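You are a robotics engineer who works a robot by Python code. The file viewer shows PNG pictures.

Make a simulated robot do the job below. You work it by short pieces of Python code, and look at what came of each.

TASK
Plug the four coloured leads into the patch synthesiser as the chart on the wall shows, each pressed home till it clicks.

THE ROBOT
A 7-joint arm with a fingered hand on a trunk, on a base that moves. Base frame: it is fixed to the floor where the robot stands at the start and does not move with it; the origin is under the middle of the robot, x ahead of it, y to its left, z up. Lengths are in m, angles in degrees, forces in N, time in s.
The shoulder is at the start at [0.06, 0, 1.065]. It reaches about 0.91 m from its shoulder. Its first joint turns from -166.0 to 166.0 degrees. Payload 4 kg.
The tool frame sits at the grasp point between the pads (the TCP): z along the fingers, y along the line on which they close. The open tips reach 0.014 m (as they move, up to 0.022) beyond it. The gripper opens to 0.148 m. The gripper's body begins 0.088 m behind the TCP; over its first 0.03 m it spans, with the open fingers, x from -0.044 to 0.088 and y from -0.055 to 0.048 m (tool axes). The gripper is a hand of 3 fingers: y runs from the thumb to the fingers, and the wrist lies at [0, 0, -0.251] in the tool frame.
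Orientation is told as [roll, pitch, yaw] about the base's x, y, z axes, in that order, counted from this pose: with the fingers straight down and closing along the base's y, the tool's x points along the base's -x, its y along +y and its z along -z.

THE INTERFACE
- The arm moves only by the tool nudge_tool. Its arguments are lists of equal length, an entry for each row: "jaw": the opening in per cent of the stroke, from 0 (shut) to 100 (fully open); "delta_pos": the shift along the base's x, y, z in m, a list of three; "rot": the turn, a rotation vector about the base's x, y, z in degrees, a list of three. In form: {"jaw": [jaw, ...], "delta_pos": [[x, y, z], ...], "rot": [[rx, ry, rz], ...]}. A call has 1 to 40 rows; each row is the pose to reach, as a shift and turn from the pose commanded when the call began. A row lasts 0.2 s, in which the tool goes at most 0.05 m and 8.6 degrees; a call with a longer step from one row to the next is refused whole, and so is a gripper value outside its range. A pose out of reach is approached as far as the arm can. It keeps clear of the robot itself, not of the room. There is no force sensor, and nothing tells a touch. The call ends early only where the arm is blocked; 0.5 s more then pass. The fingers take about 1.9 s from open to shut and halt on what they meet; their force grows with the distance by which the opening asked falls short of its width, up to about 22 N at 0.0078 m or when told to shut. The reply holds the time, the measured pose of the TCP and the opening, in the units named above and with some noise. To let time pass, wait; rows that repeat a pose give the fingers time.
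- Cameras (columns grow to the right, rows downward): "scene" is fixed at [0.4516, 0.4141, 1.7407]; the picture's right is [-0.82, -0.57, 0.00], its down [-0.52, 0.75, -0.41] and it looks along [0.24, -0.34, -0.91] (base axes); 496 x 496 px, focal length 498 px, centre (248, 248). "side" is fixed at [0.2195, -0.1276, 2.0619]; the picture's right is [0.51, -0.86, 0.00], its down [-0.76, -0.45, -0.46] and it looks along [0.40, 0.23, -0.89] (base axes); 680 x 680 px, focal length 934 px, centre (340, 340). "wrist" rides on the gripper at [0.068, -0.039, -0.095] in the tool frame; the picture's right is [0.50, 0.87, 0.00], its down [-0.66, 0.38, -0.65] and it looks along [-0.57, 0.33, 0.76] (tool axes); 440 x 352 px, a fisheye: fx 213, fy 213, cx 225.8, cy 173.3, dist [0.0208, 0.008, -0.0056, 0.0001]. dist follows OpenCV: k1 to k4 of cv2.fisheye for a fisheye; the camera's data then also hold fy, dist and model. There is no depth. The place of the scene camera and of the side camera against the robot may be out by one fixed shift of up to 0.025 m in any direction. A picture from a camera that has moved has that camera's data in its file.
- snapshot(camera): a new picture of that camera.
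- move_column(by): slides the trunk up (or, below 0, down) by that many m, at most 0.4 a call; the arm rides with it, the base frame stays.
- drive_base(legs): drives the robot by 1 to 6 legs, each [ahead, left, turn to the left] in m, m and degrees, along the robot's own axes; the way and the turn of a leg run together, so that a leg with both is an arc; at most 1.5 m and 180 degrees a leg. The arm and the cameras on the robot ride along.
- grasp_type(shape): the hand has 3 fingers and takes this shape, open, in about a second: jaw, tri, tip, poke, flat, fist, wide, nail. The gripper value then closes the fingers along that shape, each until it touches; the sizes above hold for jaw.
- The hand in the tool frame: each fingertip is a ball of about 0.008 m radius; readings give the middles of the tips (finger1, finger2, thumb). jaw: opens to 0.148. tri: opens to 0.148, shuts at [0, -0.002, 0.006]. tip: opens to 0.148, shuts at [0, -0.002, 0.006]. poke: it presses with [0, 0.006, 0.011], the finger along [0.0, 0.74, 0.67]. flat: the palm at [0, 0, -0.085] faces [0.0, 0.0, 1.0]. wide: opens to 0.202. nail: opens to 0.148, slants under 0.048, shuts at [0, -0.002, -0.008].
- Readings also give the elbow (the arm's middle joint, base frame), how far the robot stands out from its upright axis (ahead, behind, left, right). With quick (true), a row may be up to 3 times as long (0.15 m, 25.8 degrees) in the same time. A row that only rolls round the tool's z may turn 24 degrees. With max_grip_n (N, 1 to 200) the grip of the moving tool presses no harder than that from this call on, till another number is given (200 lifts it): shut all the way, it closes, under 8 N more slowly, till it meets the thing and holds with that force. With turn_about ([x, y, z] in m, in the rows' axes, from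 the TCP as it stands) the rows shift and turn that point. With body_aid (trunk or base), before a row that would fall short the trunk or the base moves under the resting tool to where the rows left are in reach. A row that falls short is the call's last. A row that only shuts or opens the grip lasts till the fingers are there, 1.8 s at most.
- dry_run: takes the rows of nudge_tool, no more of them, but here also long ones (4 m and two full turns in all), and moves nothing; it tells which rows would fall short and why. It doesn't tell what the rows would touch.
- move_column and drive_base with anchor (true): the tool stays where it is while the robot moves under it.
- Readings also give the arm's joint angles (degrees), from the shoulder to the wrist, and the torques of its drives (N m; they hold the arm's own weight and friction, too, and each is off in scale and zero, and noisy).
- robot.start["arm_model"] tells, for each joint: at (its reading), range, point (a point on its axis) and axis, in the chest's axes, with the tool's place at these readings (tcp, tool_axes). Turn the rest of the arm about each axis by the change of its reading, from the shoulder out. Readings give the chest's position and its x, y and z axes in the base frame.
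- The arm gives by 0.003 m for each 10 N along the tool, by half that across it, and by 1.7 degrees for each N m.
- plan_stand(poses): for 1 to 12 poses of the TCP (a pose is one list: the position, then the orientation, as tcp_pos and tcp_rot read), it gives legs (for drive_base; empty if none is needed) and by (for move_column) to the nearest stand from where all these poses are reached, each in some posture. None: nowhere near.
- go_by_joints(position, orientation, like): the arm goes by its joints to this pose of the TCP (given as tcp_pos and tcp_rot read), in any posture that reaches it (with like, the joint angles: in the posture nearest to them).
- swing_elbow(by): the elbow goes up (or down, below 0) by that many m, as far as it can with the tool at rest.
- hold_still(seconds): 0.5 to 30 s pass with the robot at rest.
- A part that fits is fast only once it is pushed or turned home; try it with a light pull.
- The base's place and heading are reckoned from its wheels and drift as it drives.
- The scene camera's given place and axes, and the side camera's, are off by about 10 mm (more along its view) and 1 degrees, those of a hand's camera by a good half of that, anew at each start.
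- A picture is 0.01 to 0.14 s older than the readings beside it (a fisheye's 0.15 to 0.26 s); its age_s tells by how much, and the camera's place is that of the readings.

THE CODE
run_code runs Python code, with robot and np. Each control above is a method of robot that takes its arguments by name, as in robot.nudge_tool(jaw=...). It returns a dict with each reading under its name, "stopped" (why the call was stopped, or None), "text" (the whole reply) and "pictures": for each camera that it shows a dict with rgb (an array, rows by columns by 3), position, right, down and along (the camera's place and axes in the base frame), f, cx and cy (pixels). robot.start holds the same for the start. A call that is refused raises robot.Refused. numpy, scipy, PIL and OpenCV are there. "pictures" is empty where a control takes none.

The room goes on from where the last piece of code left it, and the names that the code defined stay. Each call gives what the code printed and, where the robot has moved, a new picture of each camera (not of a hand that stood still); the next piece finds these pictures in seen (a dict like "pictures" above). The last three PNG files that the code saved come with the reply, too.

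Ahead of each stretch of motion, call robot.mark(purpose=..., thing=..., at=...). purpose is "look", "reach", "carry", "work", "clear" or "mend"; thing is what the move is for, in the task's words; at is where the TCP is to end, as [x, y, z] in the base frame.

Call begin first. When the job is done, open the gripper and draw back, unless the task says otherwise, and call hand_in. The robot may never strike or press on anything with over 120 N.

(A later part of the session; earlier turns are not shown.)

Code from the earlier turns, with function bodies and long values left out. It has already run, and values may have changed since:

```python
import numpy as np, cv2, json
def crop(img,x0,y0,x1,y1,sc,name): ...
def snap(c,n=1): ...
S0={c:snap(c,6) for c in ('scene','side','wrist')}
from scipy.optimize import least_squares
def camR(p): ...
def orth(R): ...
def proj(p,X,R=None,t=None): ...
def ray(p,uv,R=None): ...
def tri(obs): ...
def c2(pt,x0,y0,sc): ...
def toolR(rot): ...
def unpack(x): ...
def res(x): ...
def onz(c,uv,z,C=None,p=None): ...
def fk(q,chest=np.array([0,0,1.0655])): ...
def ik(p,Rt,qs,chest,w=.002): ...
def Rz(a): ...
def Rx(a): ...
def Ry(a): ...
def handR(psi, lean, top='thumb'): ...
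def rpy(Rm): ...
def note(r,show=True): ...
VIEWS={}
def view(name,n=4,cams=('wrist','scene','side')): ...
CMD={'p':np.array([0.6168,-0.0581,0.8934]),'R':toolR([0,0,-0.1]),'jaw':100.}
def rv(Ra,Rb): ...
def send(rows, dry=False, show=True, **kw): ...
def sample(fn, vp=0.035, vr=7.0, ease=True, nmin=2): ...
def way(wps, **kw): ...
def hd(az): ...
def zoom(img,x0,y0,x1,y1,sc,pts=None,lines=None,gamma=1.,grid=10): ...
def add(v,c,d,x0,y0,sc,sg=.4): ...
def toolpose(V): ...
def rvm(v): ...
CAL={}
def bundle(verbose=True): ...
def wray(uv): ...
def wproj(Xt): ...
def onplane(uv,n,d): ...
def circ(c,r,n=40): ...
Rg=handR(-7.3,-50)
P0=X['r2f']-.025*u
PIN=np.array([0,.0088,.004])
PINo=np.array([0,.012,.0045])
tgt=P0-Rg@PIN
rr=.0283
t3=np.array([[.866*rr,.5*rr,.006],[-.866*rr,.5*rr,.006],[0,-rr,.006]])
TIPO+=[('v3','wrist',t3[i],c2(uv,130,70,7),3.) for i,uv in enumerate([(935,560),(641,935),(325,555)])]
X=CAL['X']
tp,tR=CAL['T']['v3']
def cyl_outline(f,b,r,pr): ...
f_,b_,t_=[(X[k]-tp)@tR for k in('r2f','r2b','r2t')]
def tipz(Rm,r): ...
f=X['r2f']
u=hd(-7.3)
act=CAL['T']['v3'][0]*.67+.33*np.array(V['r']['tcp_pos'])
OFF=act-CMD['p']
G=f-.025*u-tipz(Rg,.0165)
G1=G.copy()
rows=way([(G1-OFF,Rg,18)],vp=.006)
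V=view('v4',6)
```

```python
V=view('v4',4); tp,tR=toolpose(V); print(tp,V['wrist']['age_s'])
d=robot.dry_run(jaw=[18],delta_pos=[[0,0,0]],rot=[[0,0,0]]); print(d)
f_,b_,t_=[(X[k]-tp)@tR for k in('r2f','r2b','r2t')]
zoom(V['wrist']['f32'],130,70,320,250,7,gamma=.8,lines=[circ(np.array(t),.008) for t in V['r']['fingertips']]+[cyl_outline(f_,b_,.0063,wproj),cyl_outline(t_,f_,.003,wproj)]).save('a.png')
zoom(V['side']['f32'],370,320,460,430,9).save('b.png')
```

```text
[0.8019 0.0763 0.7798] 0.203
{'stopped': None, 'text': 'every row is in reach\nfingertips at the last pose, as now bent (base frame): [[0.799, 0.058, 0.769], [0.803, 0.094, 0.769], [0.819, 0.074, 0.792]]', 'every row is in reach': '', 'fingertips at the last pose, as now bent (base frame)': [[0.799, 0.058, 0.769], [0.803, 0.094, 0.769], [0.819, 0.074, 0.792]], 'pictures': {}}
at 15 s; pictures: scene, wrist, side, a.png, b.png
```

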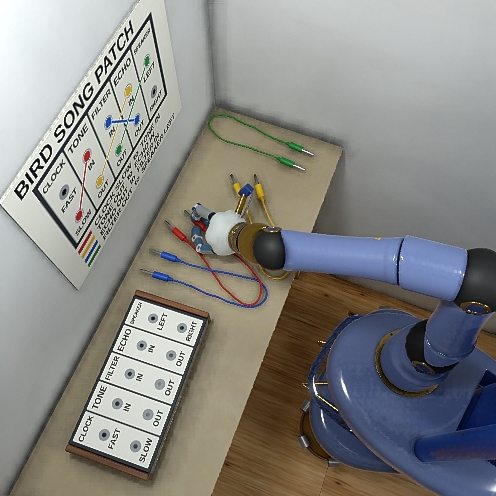

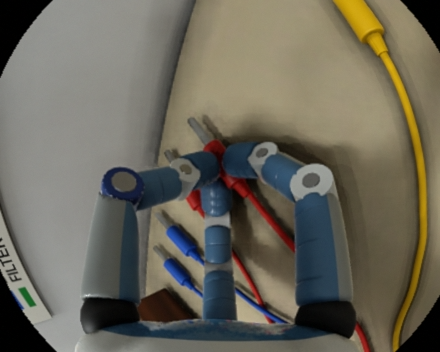

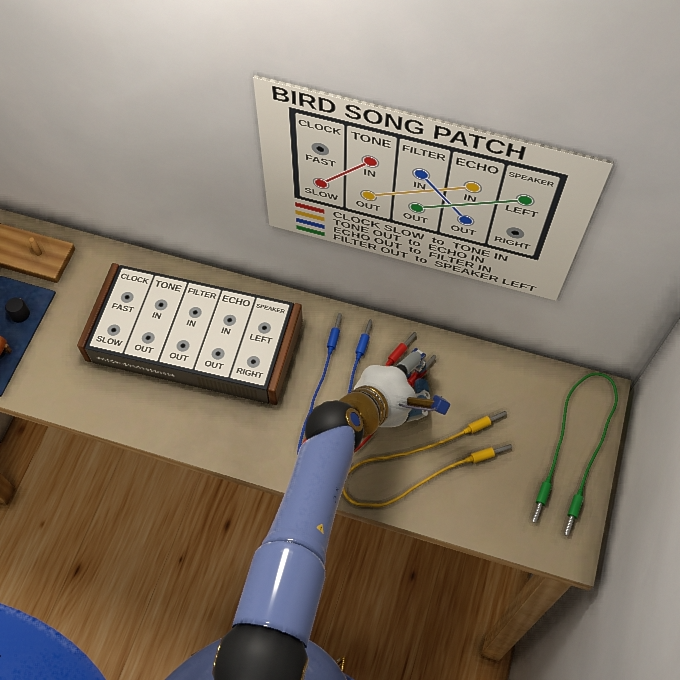

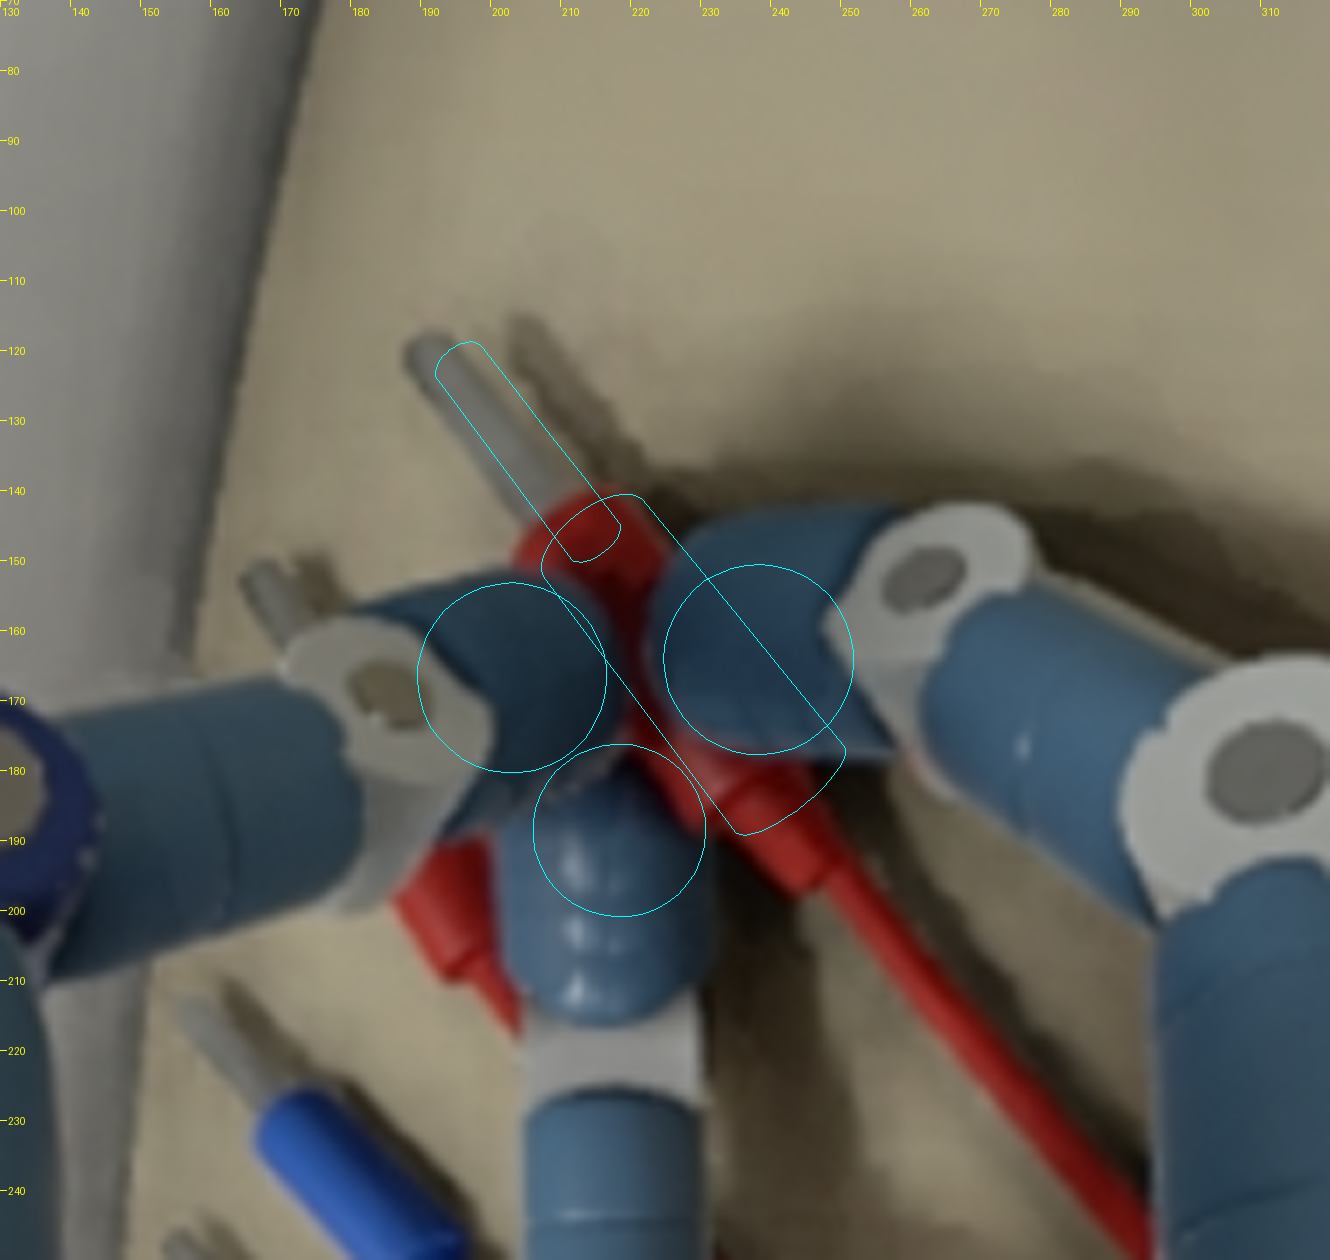

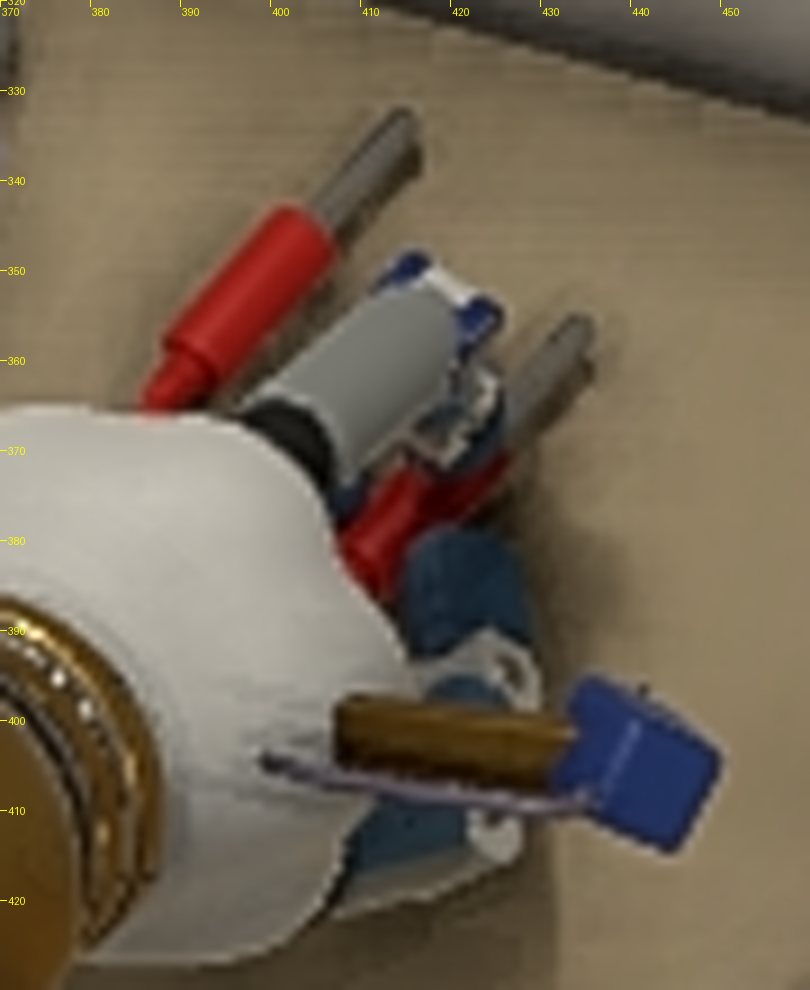

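```python
rows=[(CMD['p']+[0,0,-.0015],Rg,18),(CMD['p']+[0,0,-.0025],Rg,18)]
send(rows); V=view('v5',4); tp,tR=toolpose(V); print(tp)
f_,b_,t_=[(X[k]-tp)@tR for k in('r2f','r2b','r2t')]
zoom(V['wrist']['f32'],130,70,320,250,7,gamma=.8,lines=[circ(np.array(t),.008) for t in V['r']['fingertips']]+[cyl_outline(f_,b_,.0063,wproj),cyl_outline(t_,f_,.003,wproj)]).save('a.png')
print(tp+np.array(V['r']['fingertips'])@tR.T)
```

```text
t 15.8 tcp [0.8004, 0.0776, 0.7801] [-50.2, -0.2, 82.7] w 0.0268 stopped None
 tips [[0.0194, 0.0087, 0.0061], [-0.0191, 0.0101, 0.0058], [0.0004, -0.0212, 0.0061]] 
 q [-2.6, 2.5, 14.3, 112.1, -47.8, 25.4, -119.6] tau [0.23, -6.71, -0.19, -4.61, -0.13, -0.03, 0.04] 
 base [0.2045, 0.0016, -0.4] chest [0.2053, -0.0004, 0.7058]
 err mm [-3.   0.9  1.6] deg [ 0.17 -0.22 -0.  ]
[0.8017 0.0766 0.7799]
[[0.7983 0.0575 0.7692]
 [0.8021 0.0959 0.7684]
 [0.8197 0.0739 0.7922]]
at 16 s; pictures: scene, wrist, side, a.png
```

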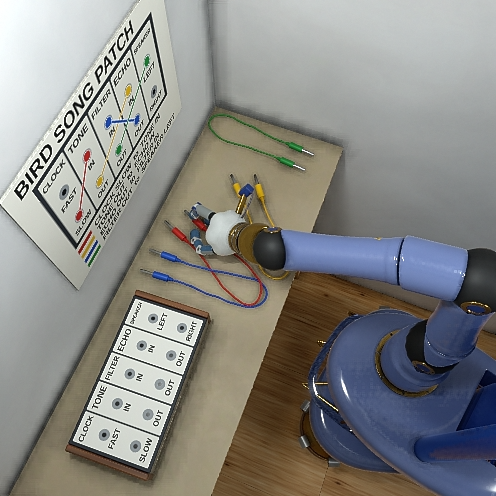

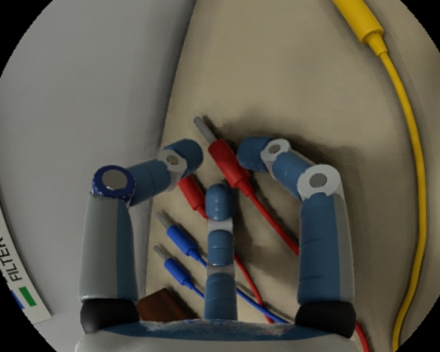

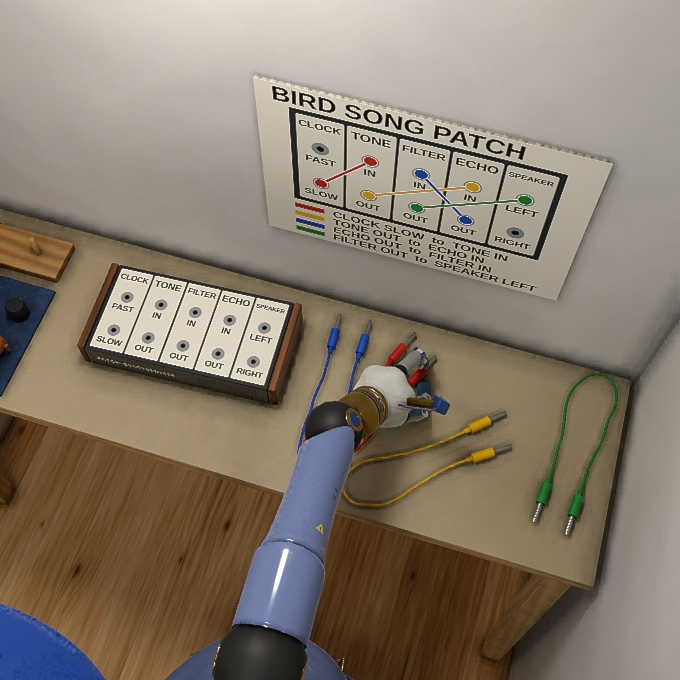

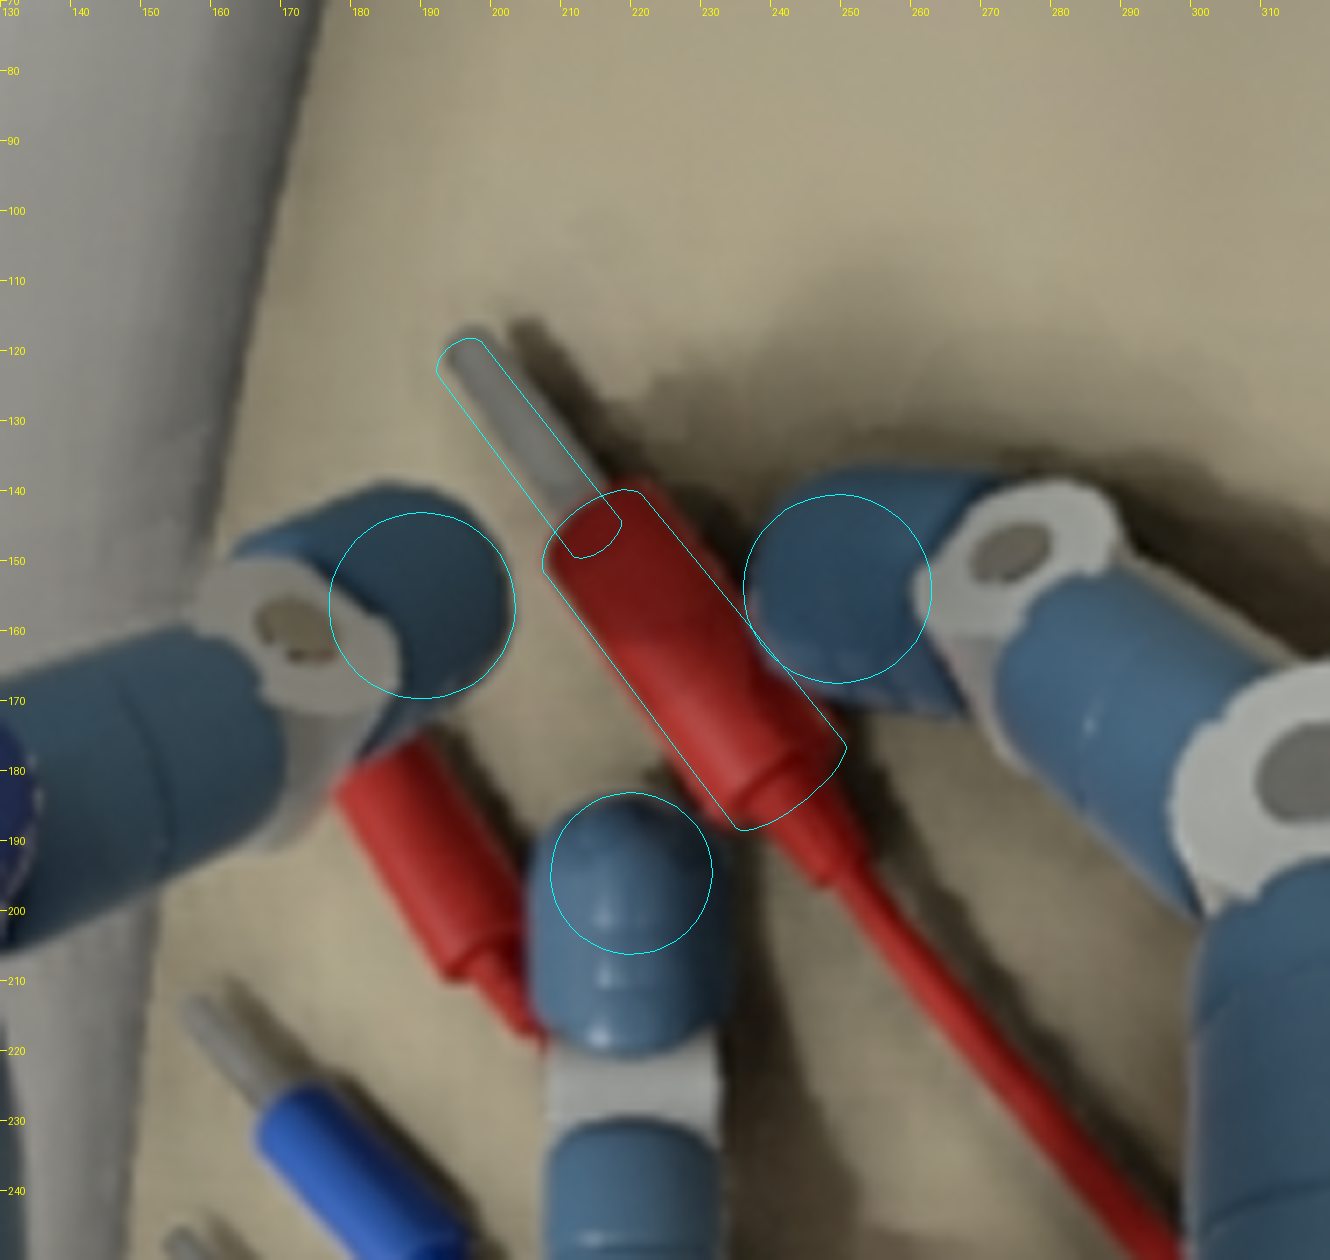

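```python
p0=CMD['p'].copy()
rows=[(p0+[0,0,-.0015],Rg,14),(p0+[0,0,-.0025],Rg,10.5),(p0+[0,0,-.003],Rg,7),(p0+[0,0,-.003],Rg,7),(p0+[0,0,-.003],Rg,7)]
send(rows); V=view('v6',4); tp,tR=toolpose(V); print(tp)
f_,b_,t_=[(X[k]-tp)@tR for k in('r2f','r2b','r2t')]
zoom(V['wrist']['f32'],130,70,320,250,7,gamma=.8,lines=[circ(np.array(t),.008) for t in V['r']['fingertips']]+[cyl_outline(f_,b_,.0063,wproj),cyl_outline(t_,f_,.003,wproj)]).save('a.png')
print(tp+np.array(V['r']['fingertips'])@tR.T)
```

```text
t 17.2 tcp [0.8018, 0.0761, 0.7752] [-50.2, -0.2, 82.7] w 0.0202 stopped None
 tips [[0.0109, 0.0018, 0.0023], [-0.0108, 0.0011, 0.0019], [-0.0001, -0.0045, -0.001]] 
 q [-2.6, 2.8, 14.1, 112.6, -49.1, 24.7, -118.3] tau [0.77, -7.9, -0.4, -5.26, -0.15, -0.11, 0.01] 
 base [0.2045, 0.0016, -0.4] chest [0.2053, -0.0004, 0.7058]
 err mm [-1.6 -0.6 -0.3] deg [ 0.17 -0.22 -0.  ]
[0.8029 0.0763 0.7748]
[[0.8022 0.0654 0.7719]
 [0.805  0.0869 0.7727]
 [0.805  0.0761 0.7789]]
at 17 s; pictures: scene, wrist, side, a.png
```

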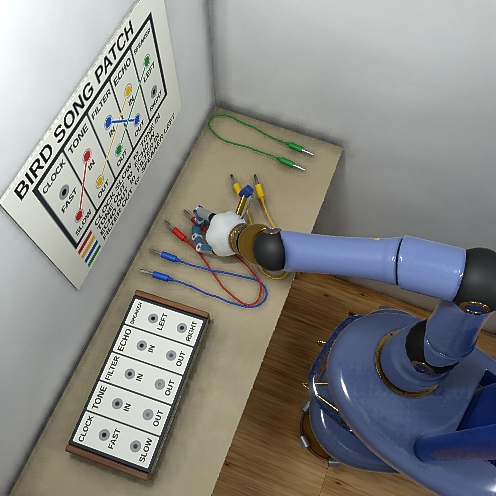

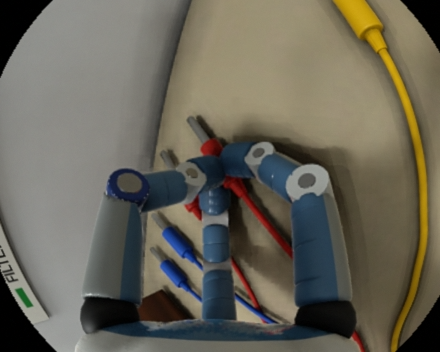

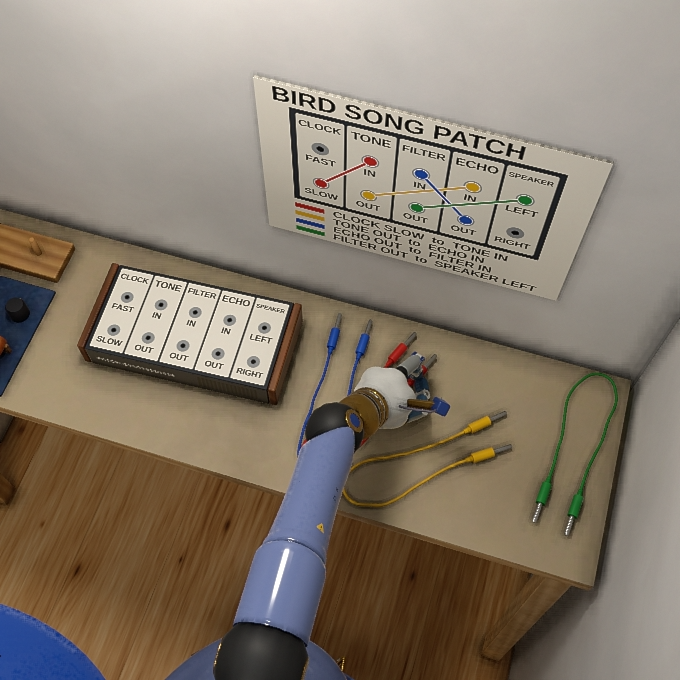

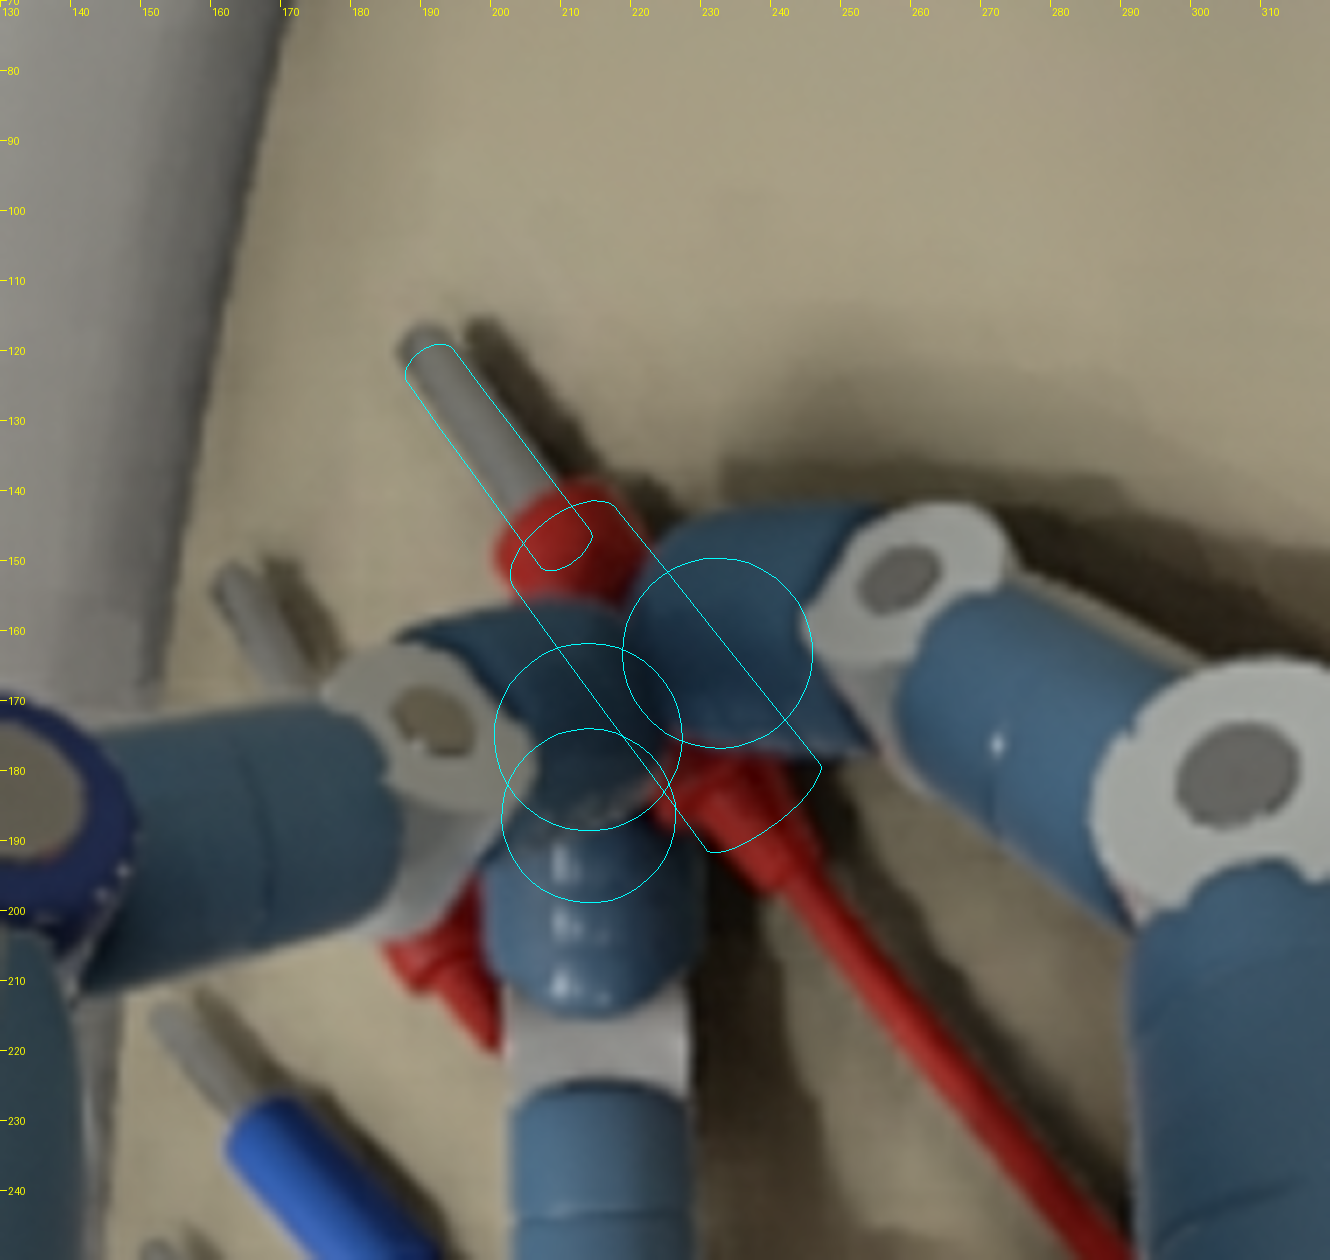

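```python
robot.mark(purpose='carry',thing='red lead',at=list(CAL['X']['TIN']+[0,0,.03]))
p0=CMD['p'].copy()
rows=[(p0+[0,0,z],Rg,7) for z in(.003,.008,.015,.023,.03,.035)]
send(rows); V=view('v7',4); tp,tR=toolpose(V); print(tp)
zoom(V['wrist']['f32'],130,70,320,250,7,gamma=.8,lines=[circ(np.array(t),.008) for t in V['r']['fingertips']]).save('a.png')
zoom(V['side']['f32'],370,320,460,430,9).save('b.png')
```

```text
t 18.7 tcp [0.8023, 0.0776, 0.8104] [-50.1, -0.1, 82.9] w 0.0201 stopped None
 tips [[0.0109, 0.0018, 0.0023], [-0.0108, 0.0011, 0.0019], [-0.0001, -0.0045, -0.001]] 
 q [-2.0, 1.3, 14.7, 108.0, -40.0, 29.1, -128.2] tau [0.33, -8.95, 0.09, -7.1, -0.39, -0.5, 0.0] 
 base [0.2045, 0.0016, -0.4] chest [0.2054, -0.0004, 0.7058]
 err mm [-1.1  0.9 -0.1] deg [ 0.09 -0.11  0.2 ]
[0.8017 0.0774 0.8093]
at 19 s; pictures: scene, wrist, side, a.png, b.png
```

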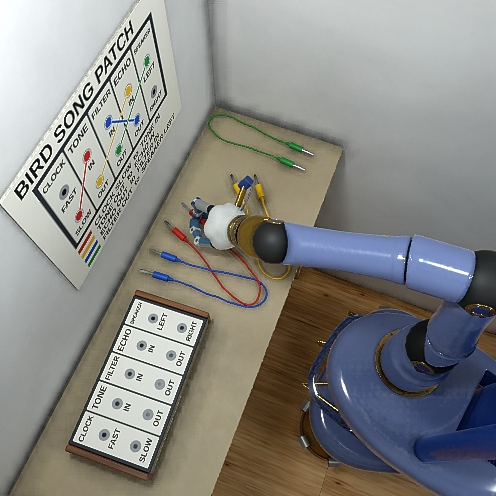

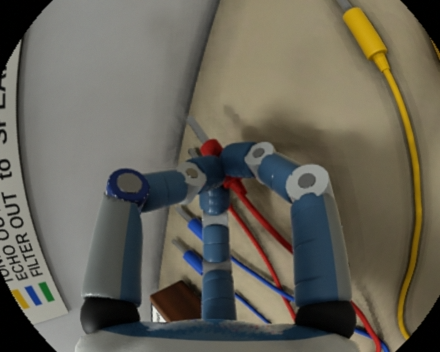

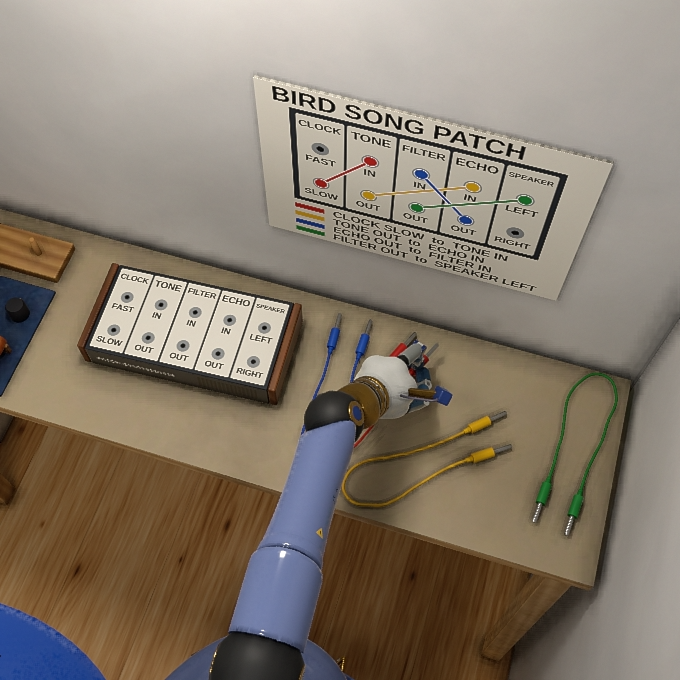

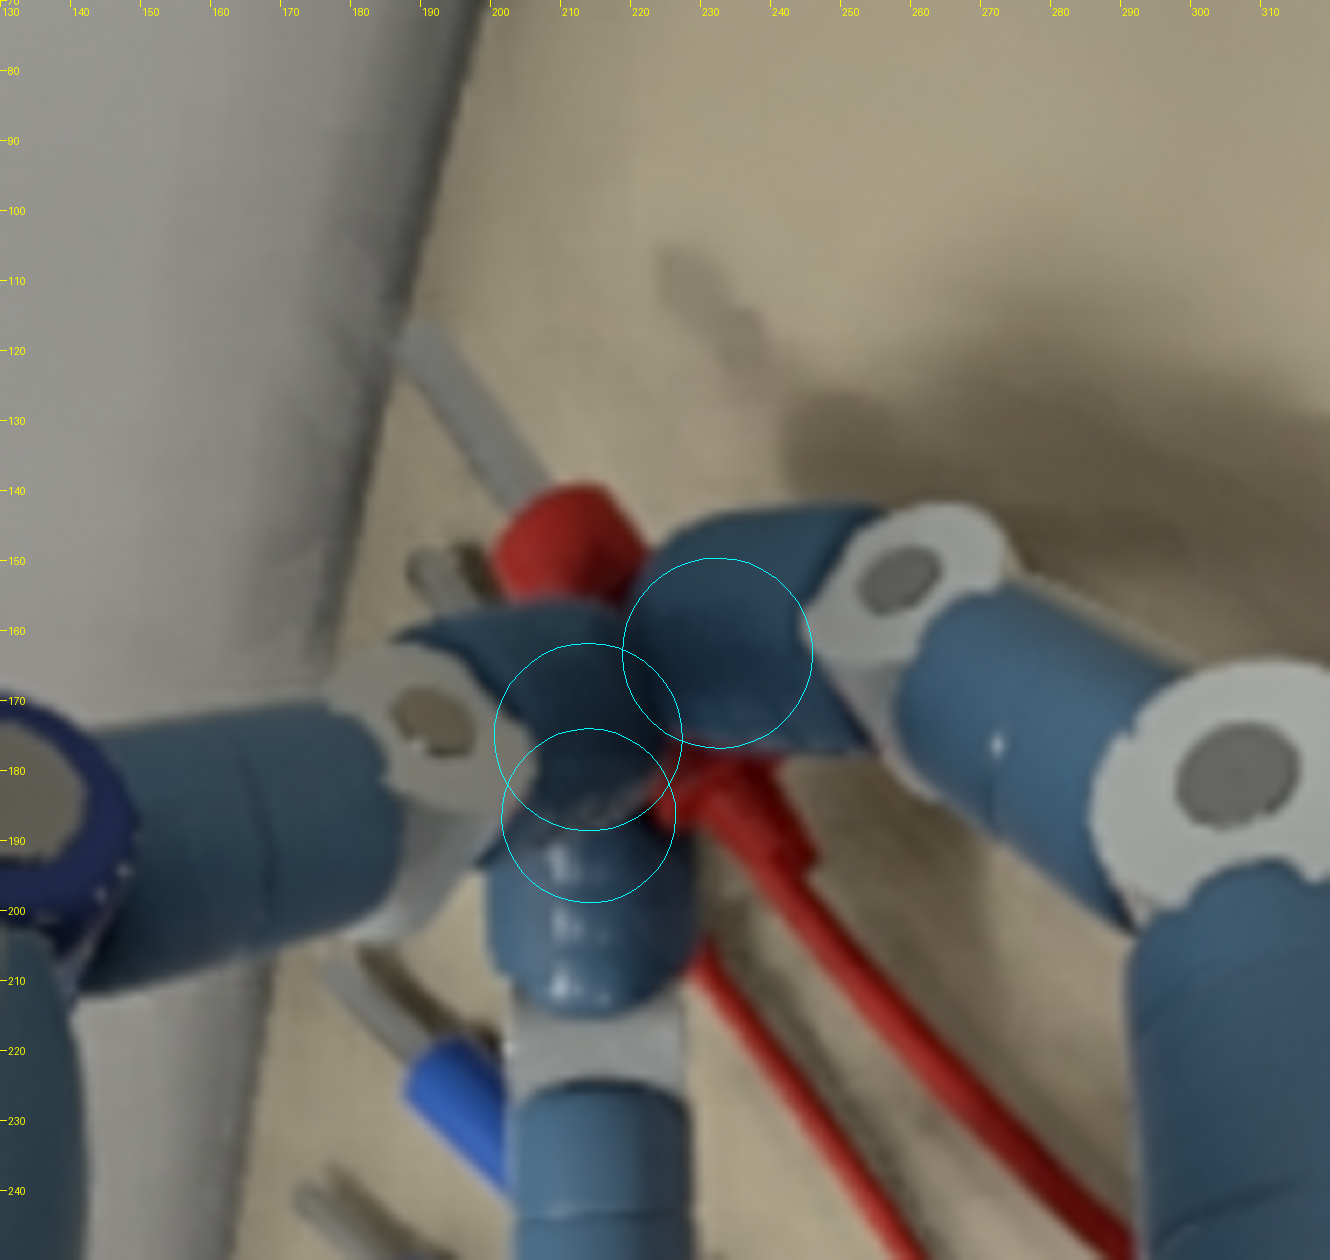

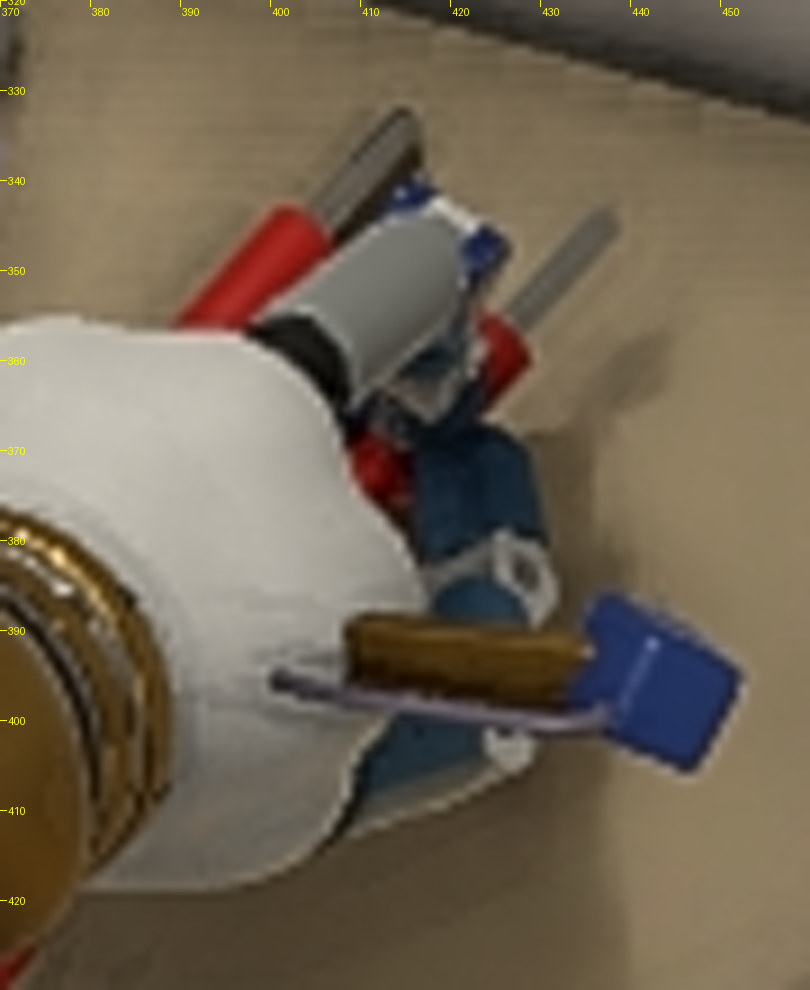

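```python
from scipy.ndimage import map_coordinates, gaussian_filter
def samp(img,P):
    P=np.asarray(P); return np.stack([map_coordinates(img[...,c],[P[...,1]-.5,P[...,0]-.5],order=3,mode='nearest') for c in range(3)],-1)
GEO=dict(Rb=.0063,Rp=.003,Lb=.033,Lp=.028)
def contour(f,a,o,parts,G):
    # f: centre of barrel's front face, a: axis to the tip, o: camera place; gives 3D contour points and outward 3D normals
    w=o-f; wp=w-(w@a)*a; D=np.linalg.norm(wp); e=wp/D; g=np.cross(a,e); Pts=[];N=[]
    for kind,*arg in parts:
        if kind=='side':
            rk,sgn,s0,s1,n=arg; r=G[rk]; c=r/D; nn=c*e+sgn*np.sqrt(1-c*c)*g
            for s_ in np.linspace(s0,s1,n): Pts.append(f+s_*a+r*nn); N.append(nn)
        elif kind=='front':   # far rim of the barrel's front, seen from behind
            for t in np.radians(arg[0]): 
                nn=np.cos(t)*e+np.sin(t)*g; Pts.append(f+G['Rb']*nn); N.append(a if w@a<0 else -a)
        elif kind=='back':
            for t in np.radians(arg[0]):
                nn=np.cos(t)*e+np.sin(t)*g; Pts.append(f-G['Lb']*a+G['Rb']*nn); N.append(-a)
        elif kind=='tip':
            for t in (-.3,0,.3): Pts.append(f+G['Lp']*a+t*G['Rp']*g); N.append(a)
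    return np.array(Pts),np.array(N)
def edges(img,uv,nv,rng=2.5):
    t=np.arange(-rng-1,rng+1.01,.25); S=samp(img,uv[:,None,:]+t[None,:,None]*nv[:,None,:])
    g=np.linalg.norm(S[:,4:]-S[:,:-4],axis=2); tt=t[2:-2]
    g2=g*np.exp(-(tt/(1.6*rng))**2); i=np.clip(g2.argmax(1),2,len(tt)-3); k=np.arange(len(uv))
    y0,y1,y2=g[k,i-2],g[k,i],g[k,i+2]; off=np.clip(.5*(y0-y2)/np.minimum(y0-2*y1+y2,-1e-6),-1,1)*.5
    return uv+(tt[i]+off)[:,None]*nv,y1
def cn(f,a,o,pr,parts,G):
    P3,N3=contour(f,a,o,parts,G); uv=pr(P3); nv=pr(P3+1e-4*N3)-uv; return uv,nv/np.linalg.norm(nv,axis=1)[:,None]
def fitplug(f0,a0,views,prior=None,G=None,free=(),it=4,rng=2.5):
    # views: (img,o,pr,parts,sigma)
    G=dict(G or GEO); e1_=np.cross(a0,[.9,.1,.3]); e1_/=np.linalg.norm(e1_); e2_=np.cross(a0,e1_)
    def un(x):
        a=a0+x[3]*e1_+x[4]*e2_; Gx=dict(G); Gx.update({k:G[k]+v for k,v in zip(free,x[5:])}); return f0+x[:3],a/np.linalg.norm(a),Gx
    x=np.zeros(5+len(free))
    for i in range(it):
        f,a,Gx=un(x); E=[]
        for img,o,pr,parts,sg in views:
            uv,nv=cn(f,a,o,pr,parts,Gx); ed,st=edges(img,uv,nv,rng if i<2 else min(rng,1.5)); E.append((ed,nv,np.clip(st/15,.15,1)))
        def rs(x):
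            f,a,Gx=un(x); r=[]
            for (img,o,pr,parts,sg),(ed,nv,w) in zip(views,E): r+=list(((cn(f,a,o,pr,parts,Gx)[0]-ed)*nv).sum(1)*w/sg)
            if prior: r+=list(prior(f,a))
            return np.array(r+list(x[:3]/.02)+list(x[3:5]/.3))
        so=least_squares(rs,x,loss='soft_l1',x_scale=np.r_[[.001]*3,.02,.02,[.001]*len(free)]); x=so.x
    f,a,Gx=un(x); return f,a,Gx,E,so
def show(img,f,a,pr,G=None,E=None,m=25,sc=None,extra=()):
    G=G or GEO; L=[cyl_outline(f,f-G['Lb']*a,G['Rb'],pr),cyl_outline(f+G['Lp']*a,f,G['Rp'],pr)]+list(extra)
    A=np.vstack(L); x0,y0=np.maximum(A.min(0).astype(int)-m,0); x1,y1=np.minimum(A.max(0).astype(int)+m,img.shape[1::-1]); sc=sc or int(1100/max(x1-x0,y1-y0))
    return zoom(img,x0,y0,x1,y1,sc,gamma=.8,lines=L,pts=None if E is None else E[0])
def fixcam(c,tp,tR):
    Rc,tc=CAL['C'][c]; return (tc-tp)@tR,(lambda Xt:proj(S0[c],tp+np.atleast_2d(Xt)@tR.T,Rc,tc))
# plug's sizes from the unhidden close view
tp,tR=CAL['T']['v3']; f3=(X['r2f']-tp)@tR; a3=(X['r2f']-X['r2b'])@tR; a3/=np.linalg.norm(a3)
full=[('side','Rb',1,-.030,-.003,8),('side','Rb',-1,-.030,-.003,8),('side','Rp',1,.006,.022,6),('side','Rp',-1,.006,.022,6),('front',[-60,-45,-30,-15,0,15,30,45,60]),('tip',),('back',[-110,-120,110,120])]
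pri=lambda f,a:[((tp+tR@f)[2]-CAL['zp'])/.0001,(tR@a)[2]/.002]
f,a,Gx,E,so=fitplug(f3,a3,[(VIEWS['v3']['wrist']['f32'],CAL['mp'],wproj,full,.3)],pri,free=('Rb','Rp','Lp','Lb'))
print(f,a,Gx,so.cost); show(VIEWS['v3']['wrist']['f32'],f,a,wproj,Gx,E[0],m=10).save('a.png')
zoom(V['scene']['f32'],170,185,220,235,16).save('b.png')
```

```text
[-0.0004  0.0053  0.0322] [ 0.001  -0.6419  0.7668] {'Rb': np.float64(0.007004635523031776), 'Rp': np.float64(0.0031701072769302393), 'Lb': np.float64(0.031760061802076994), 'Lp': np.float64(0.030727397394830623)} 10.815514720053729
at 19 s; pictures: a.png, b.png
```

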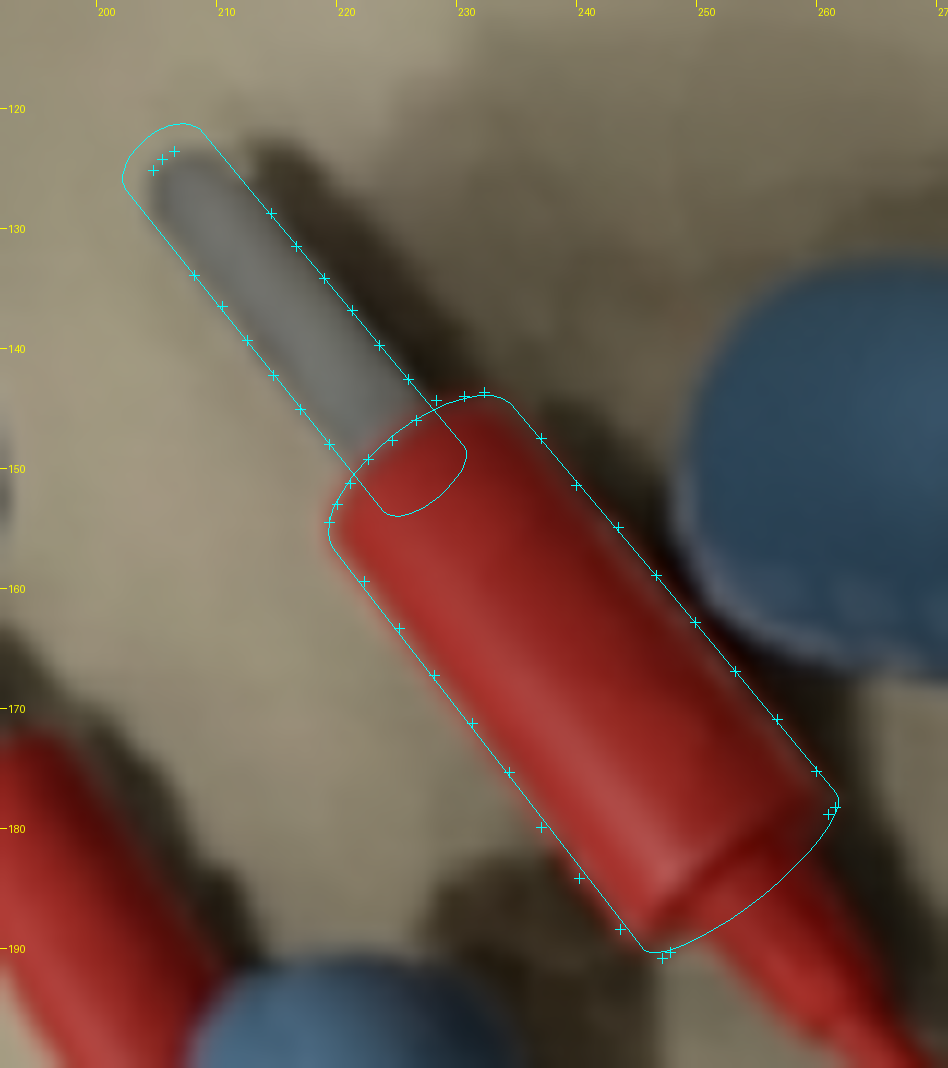

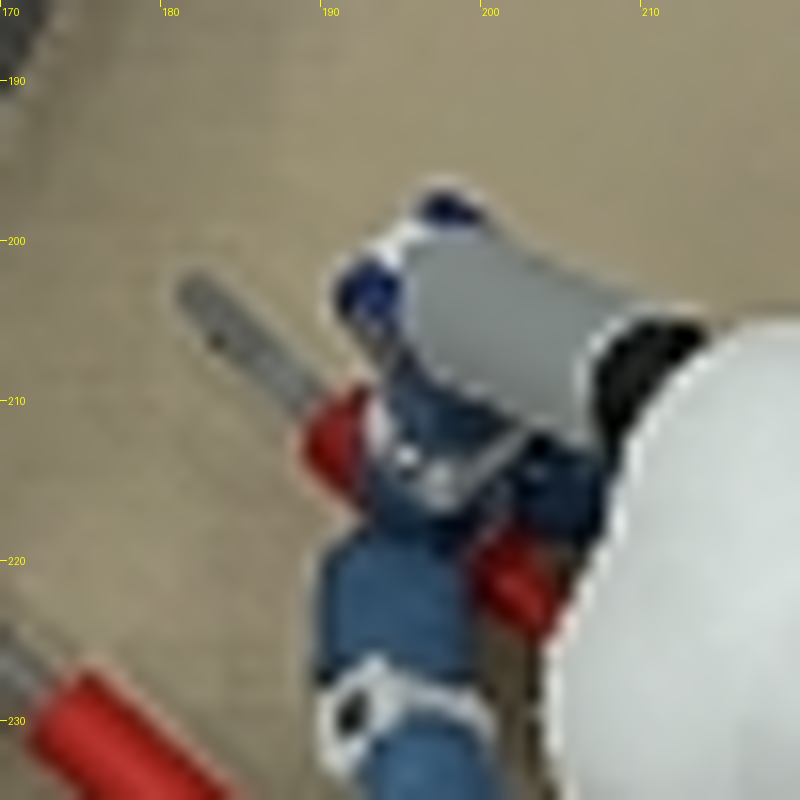

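```python
GEO=dict(Rb=.007,Rp=.003175,Lb=.032,Lp=.030)
_old=contour
def contour(f,a,o,parts,G):
    P3,N3=_old(f,a,o,parts,G); w=o-f; e=w-(w@a)*a; e/=np.linalg.norm(e)
    k=np.abs((P3-f)@a-G['Lp'])<1e-9; P3[k]+=.0015*e*(1 if w@a<0 else -1); return P3,N3
tp,tR=toolpose(VIEWS['v7']); V=VIEWS['v7']
tp=(tp+np.array(V['r']['tcp_pos']))/2
t6,R6=toolpose(VIEWS['v6'])
f0=(X['r2f']-t6)@R6; a0=hd(-7.3)@R6
inh=[('side','Rb',1,-.008,-.002,4),('side','Rb',-1,-.006,-.002,4),('side','Rp',1,.006,.024,8),('side','Rp',-1,.006,.024,8),('front',[-60,-45,-30,-15,0,15,30,45,60]),('tip',)]
fx=[('side','Rp',1,.005,.024,6),('side','Rp',-1,.005,.024,6),('front',[-60,-30,0,30,60]),('tip',)]
vw=[(V['wrist']['f32'],CAL['mp'],wproj,inh,.3),(VIEWS['v6']['wrist']['f32'],CAL['mp'],wproj,inh,.3)]
for c in('side','scene'): vw.append((V[c]['f32'],*fixcam(c,tp,tR),fx,.5))
f,a,Gx,E,so=fitplug(f0+.002*a0,a0,vw)
print('start',f0,a0);print('fit',f,a,so.cost,'tip',f+.03*a)
print('world at v6',t6+R6@f,t6+R6@(f+.03*a),'theta',np.degrees(np.arccos(a[2])))
ims=[show(v[0],f,a,v[2],E=e[0],m=8) for v,e in zip(vw,E)]
ims[0].save('a.png');ims[2].save('b.png');ims[3].save('c.png')
```

```text
start [ 0.0007 -0.0084  0.0239] [ 0.0018 -0.64    0.7684]
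fit [ 0.0002 -0.0098  0.0266] [ 0.0548 -0.6449  0.7623] 52.411113412983624 tip [ 0.0019 -0.0291  0.0495]
world at v6 [0.8294 0.0727 0.7652] [0.8589 0.0674 0.7655] theta 40.32919420825156
Traceback (most recent call last):
  File "code23", line 18, in <module>
    ims=[show(v[0],f,a,v[2],E=e[0],m=8) for v,e in zip(vw,E)]
         ~~~~^^^^^^^^^^^^^^^^^^^^^^^^^^
  File "code22", line 50, in show
    return zoom(img,x0,y0,x1,y1,sc,gamma=.8,lines=L,pts=None if E is None else E[0])
  File "code12", line 12, in zoom
    X,Y=(q[0]-x0)*sc,(q[1]-y0)*sc; d.line([(X-5,Y),(X+5,Y)],fill=(0,255,255)); d.line([(X,Y-5),(X,Y+5)],fill=(0,255,255))
         ~^^^
IndexError: invalid index to scalar variable.
at 19 s; pictures: none, as the robot has not moved
```

```python
ims=[show(v[0],f,a,v[2],E=e,m=8) for v,e in zip(vw,E)]
ims[0].save('a.png');ims[2].save('b.png');ims[3].save('c.png')
```

```text
at 19 s; pictures: a.png, b.png, c.png
```

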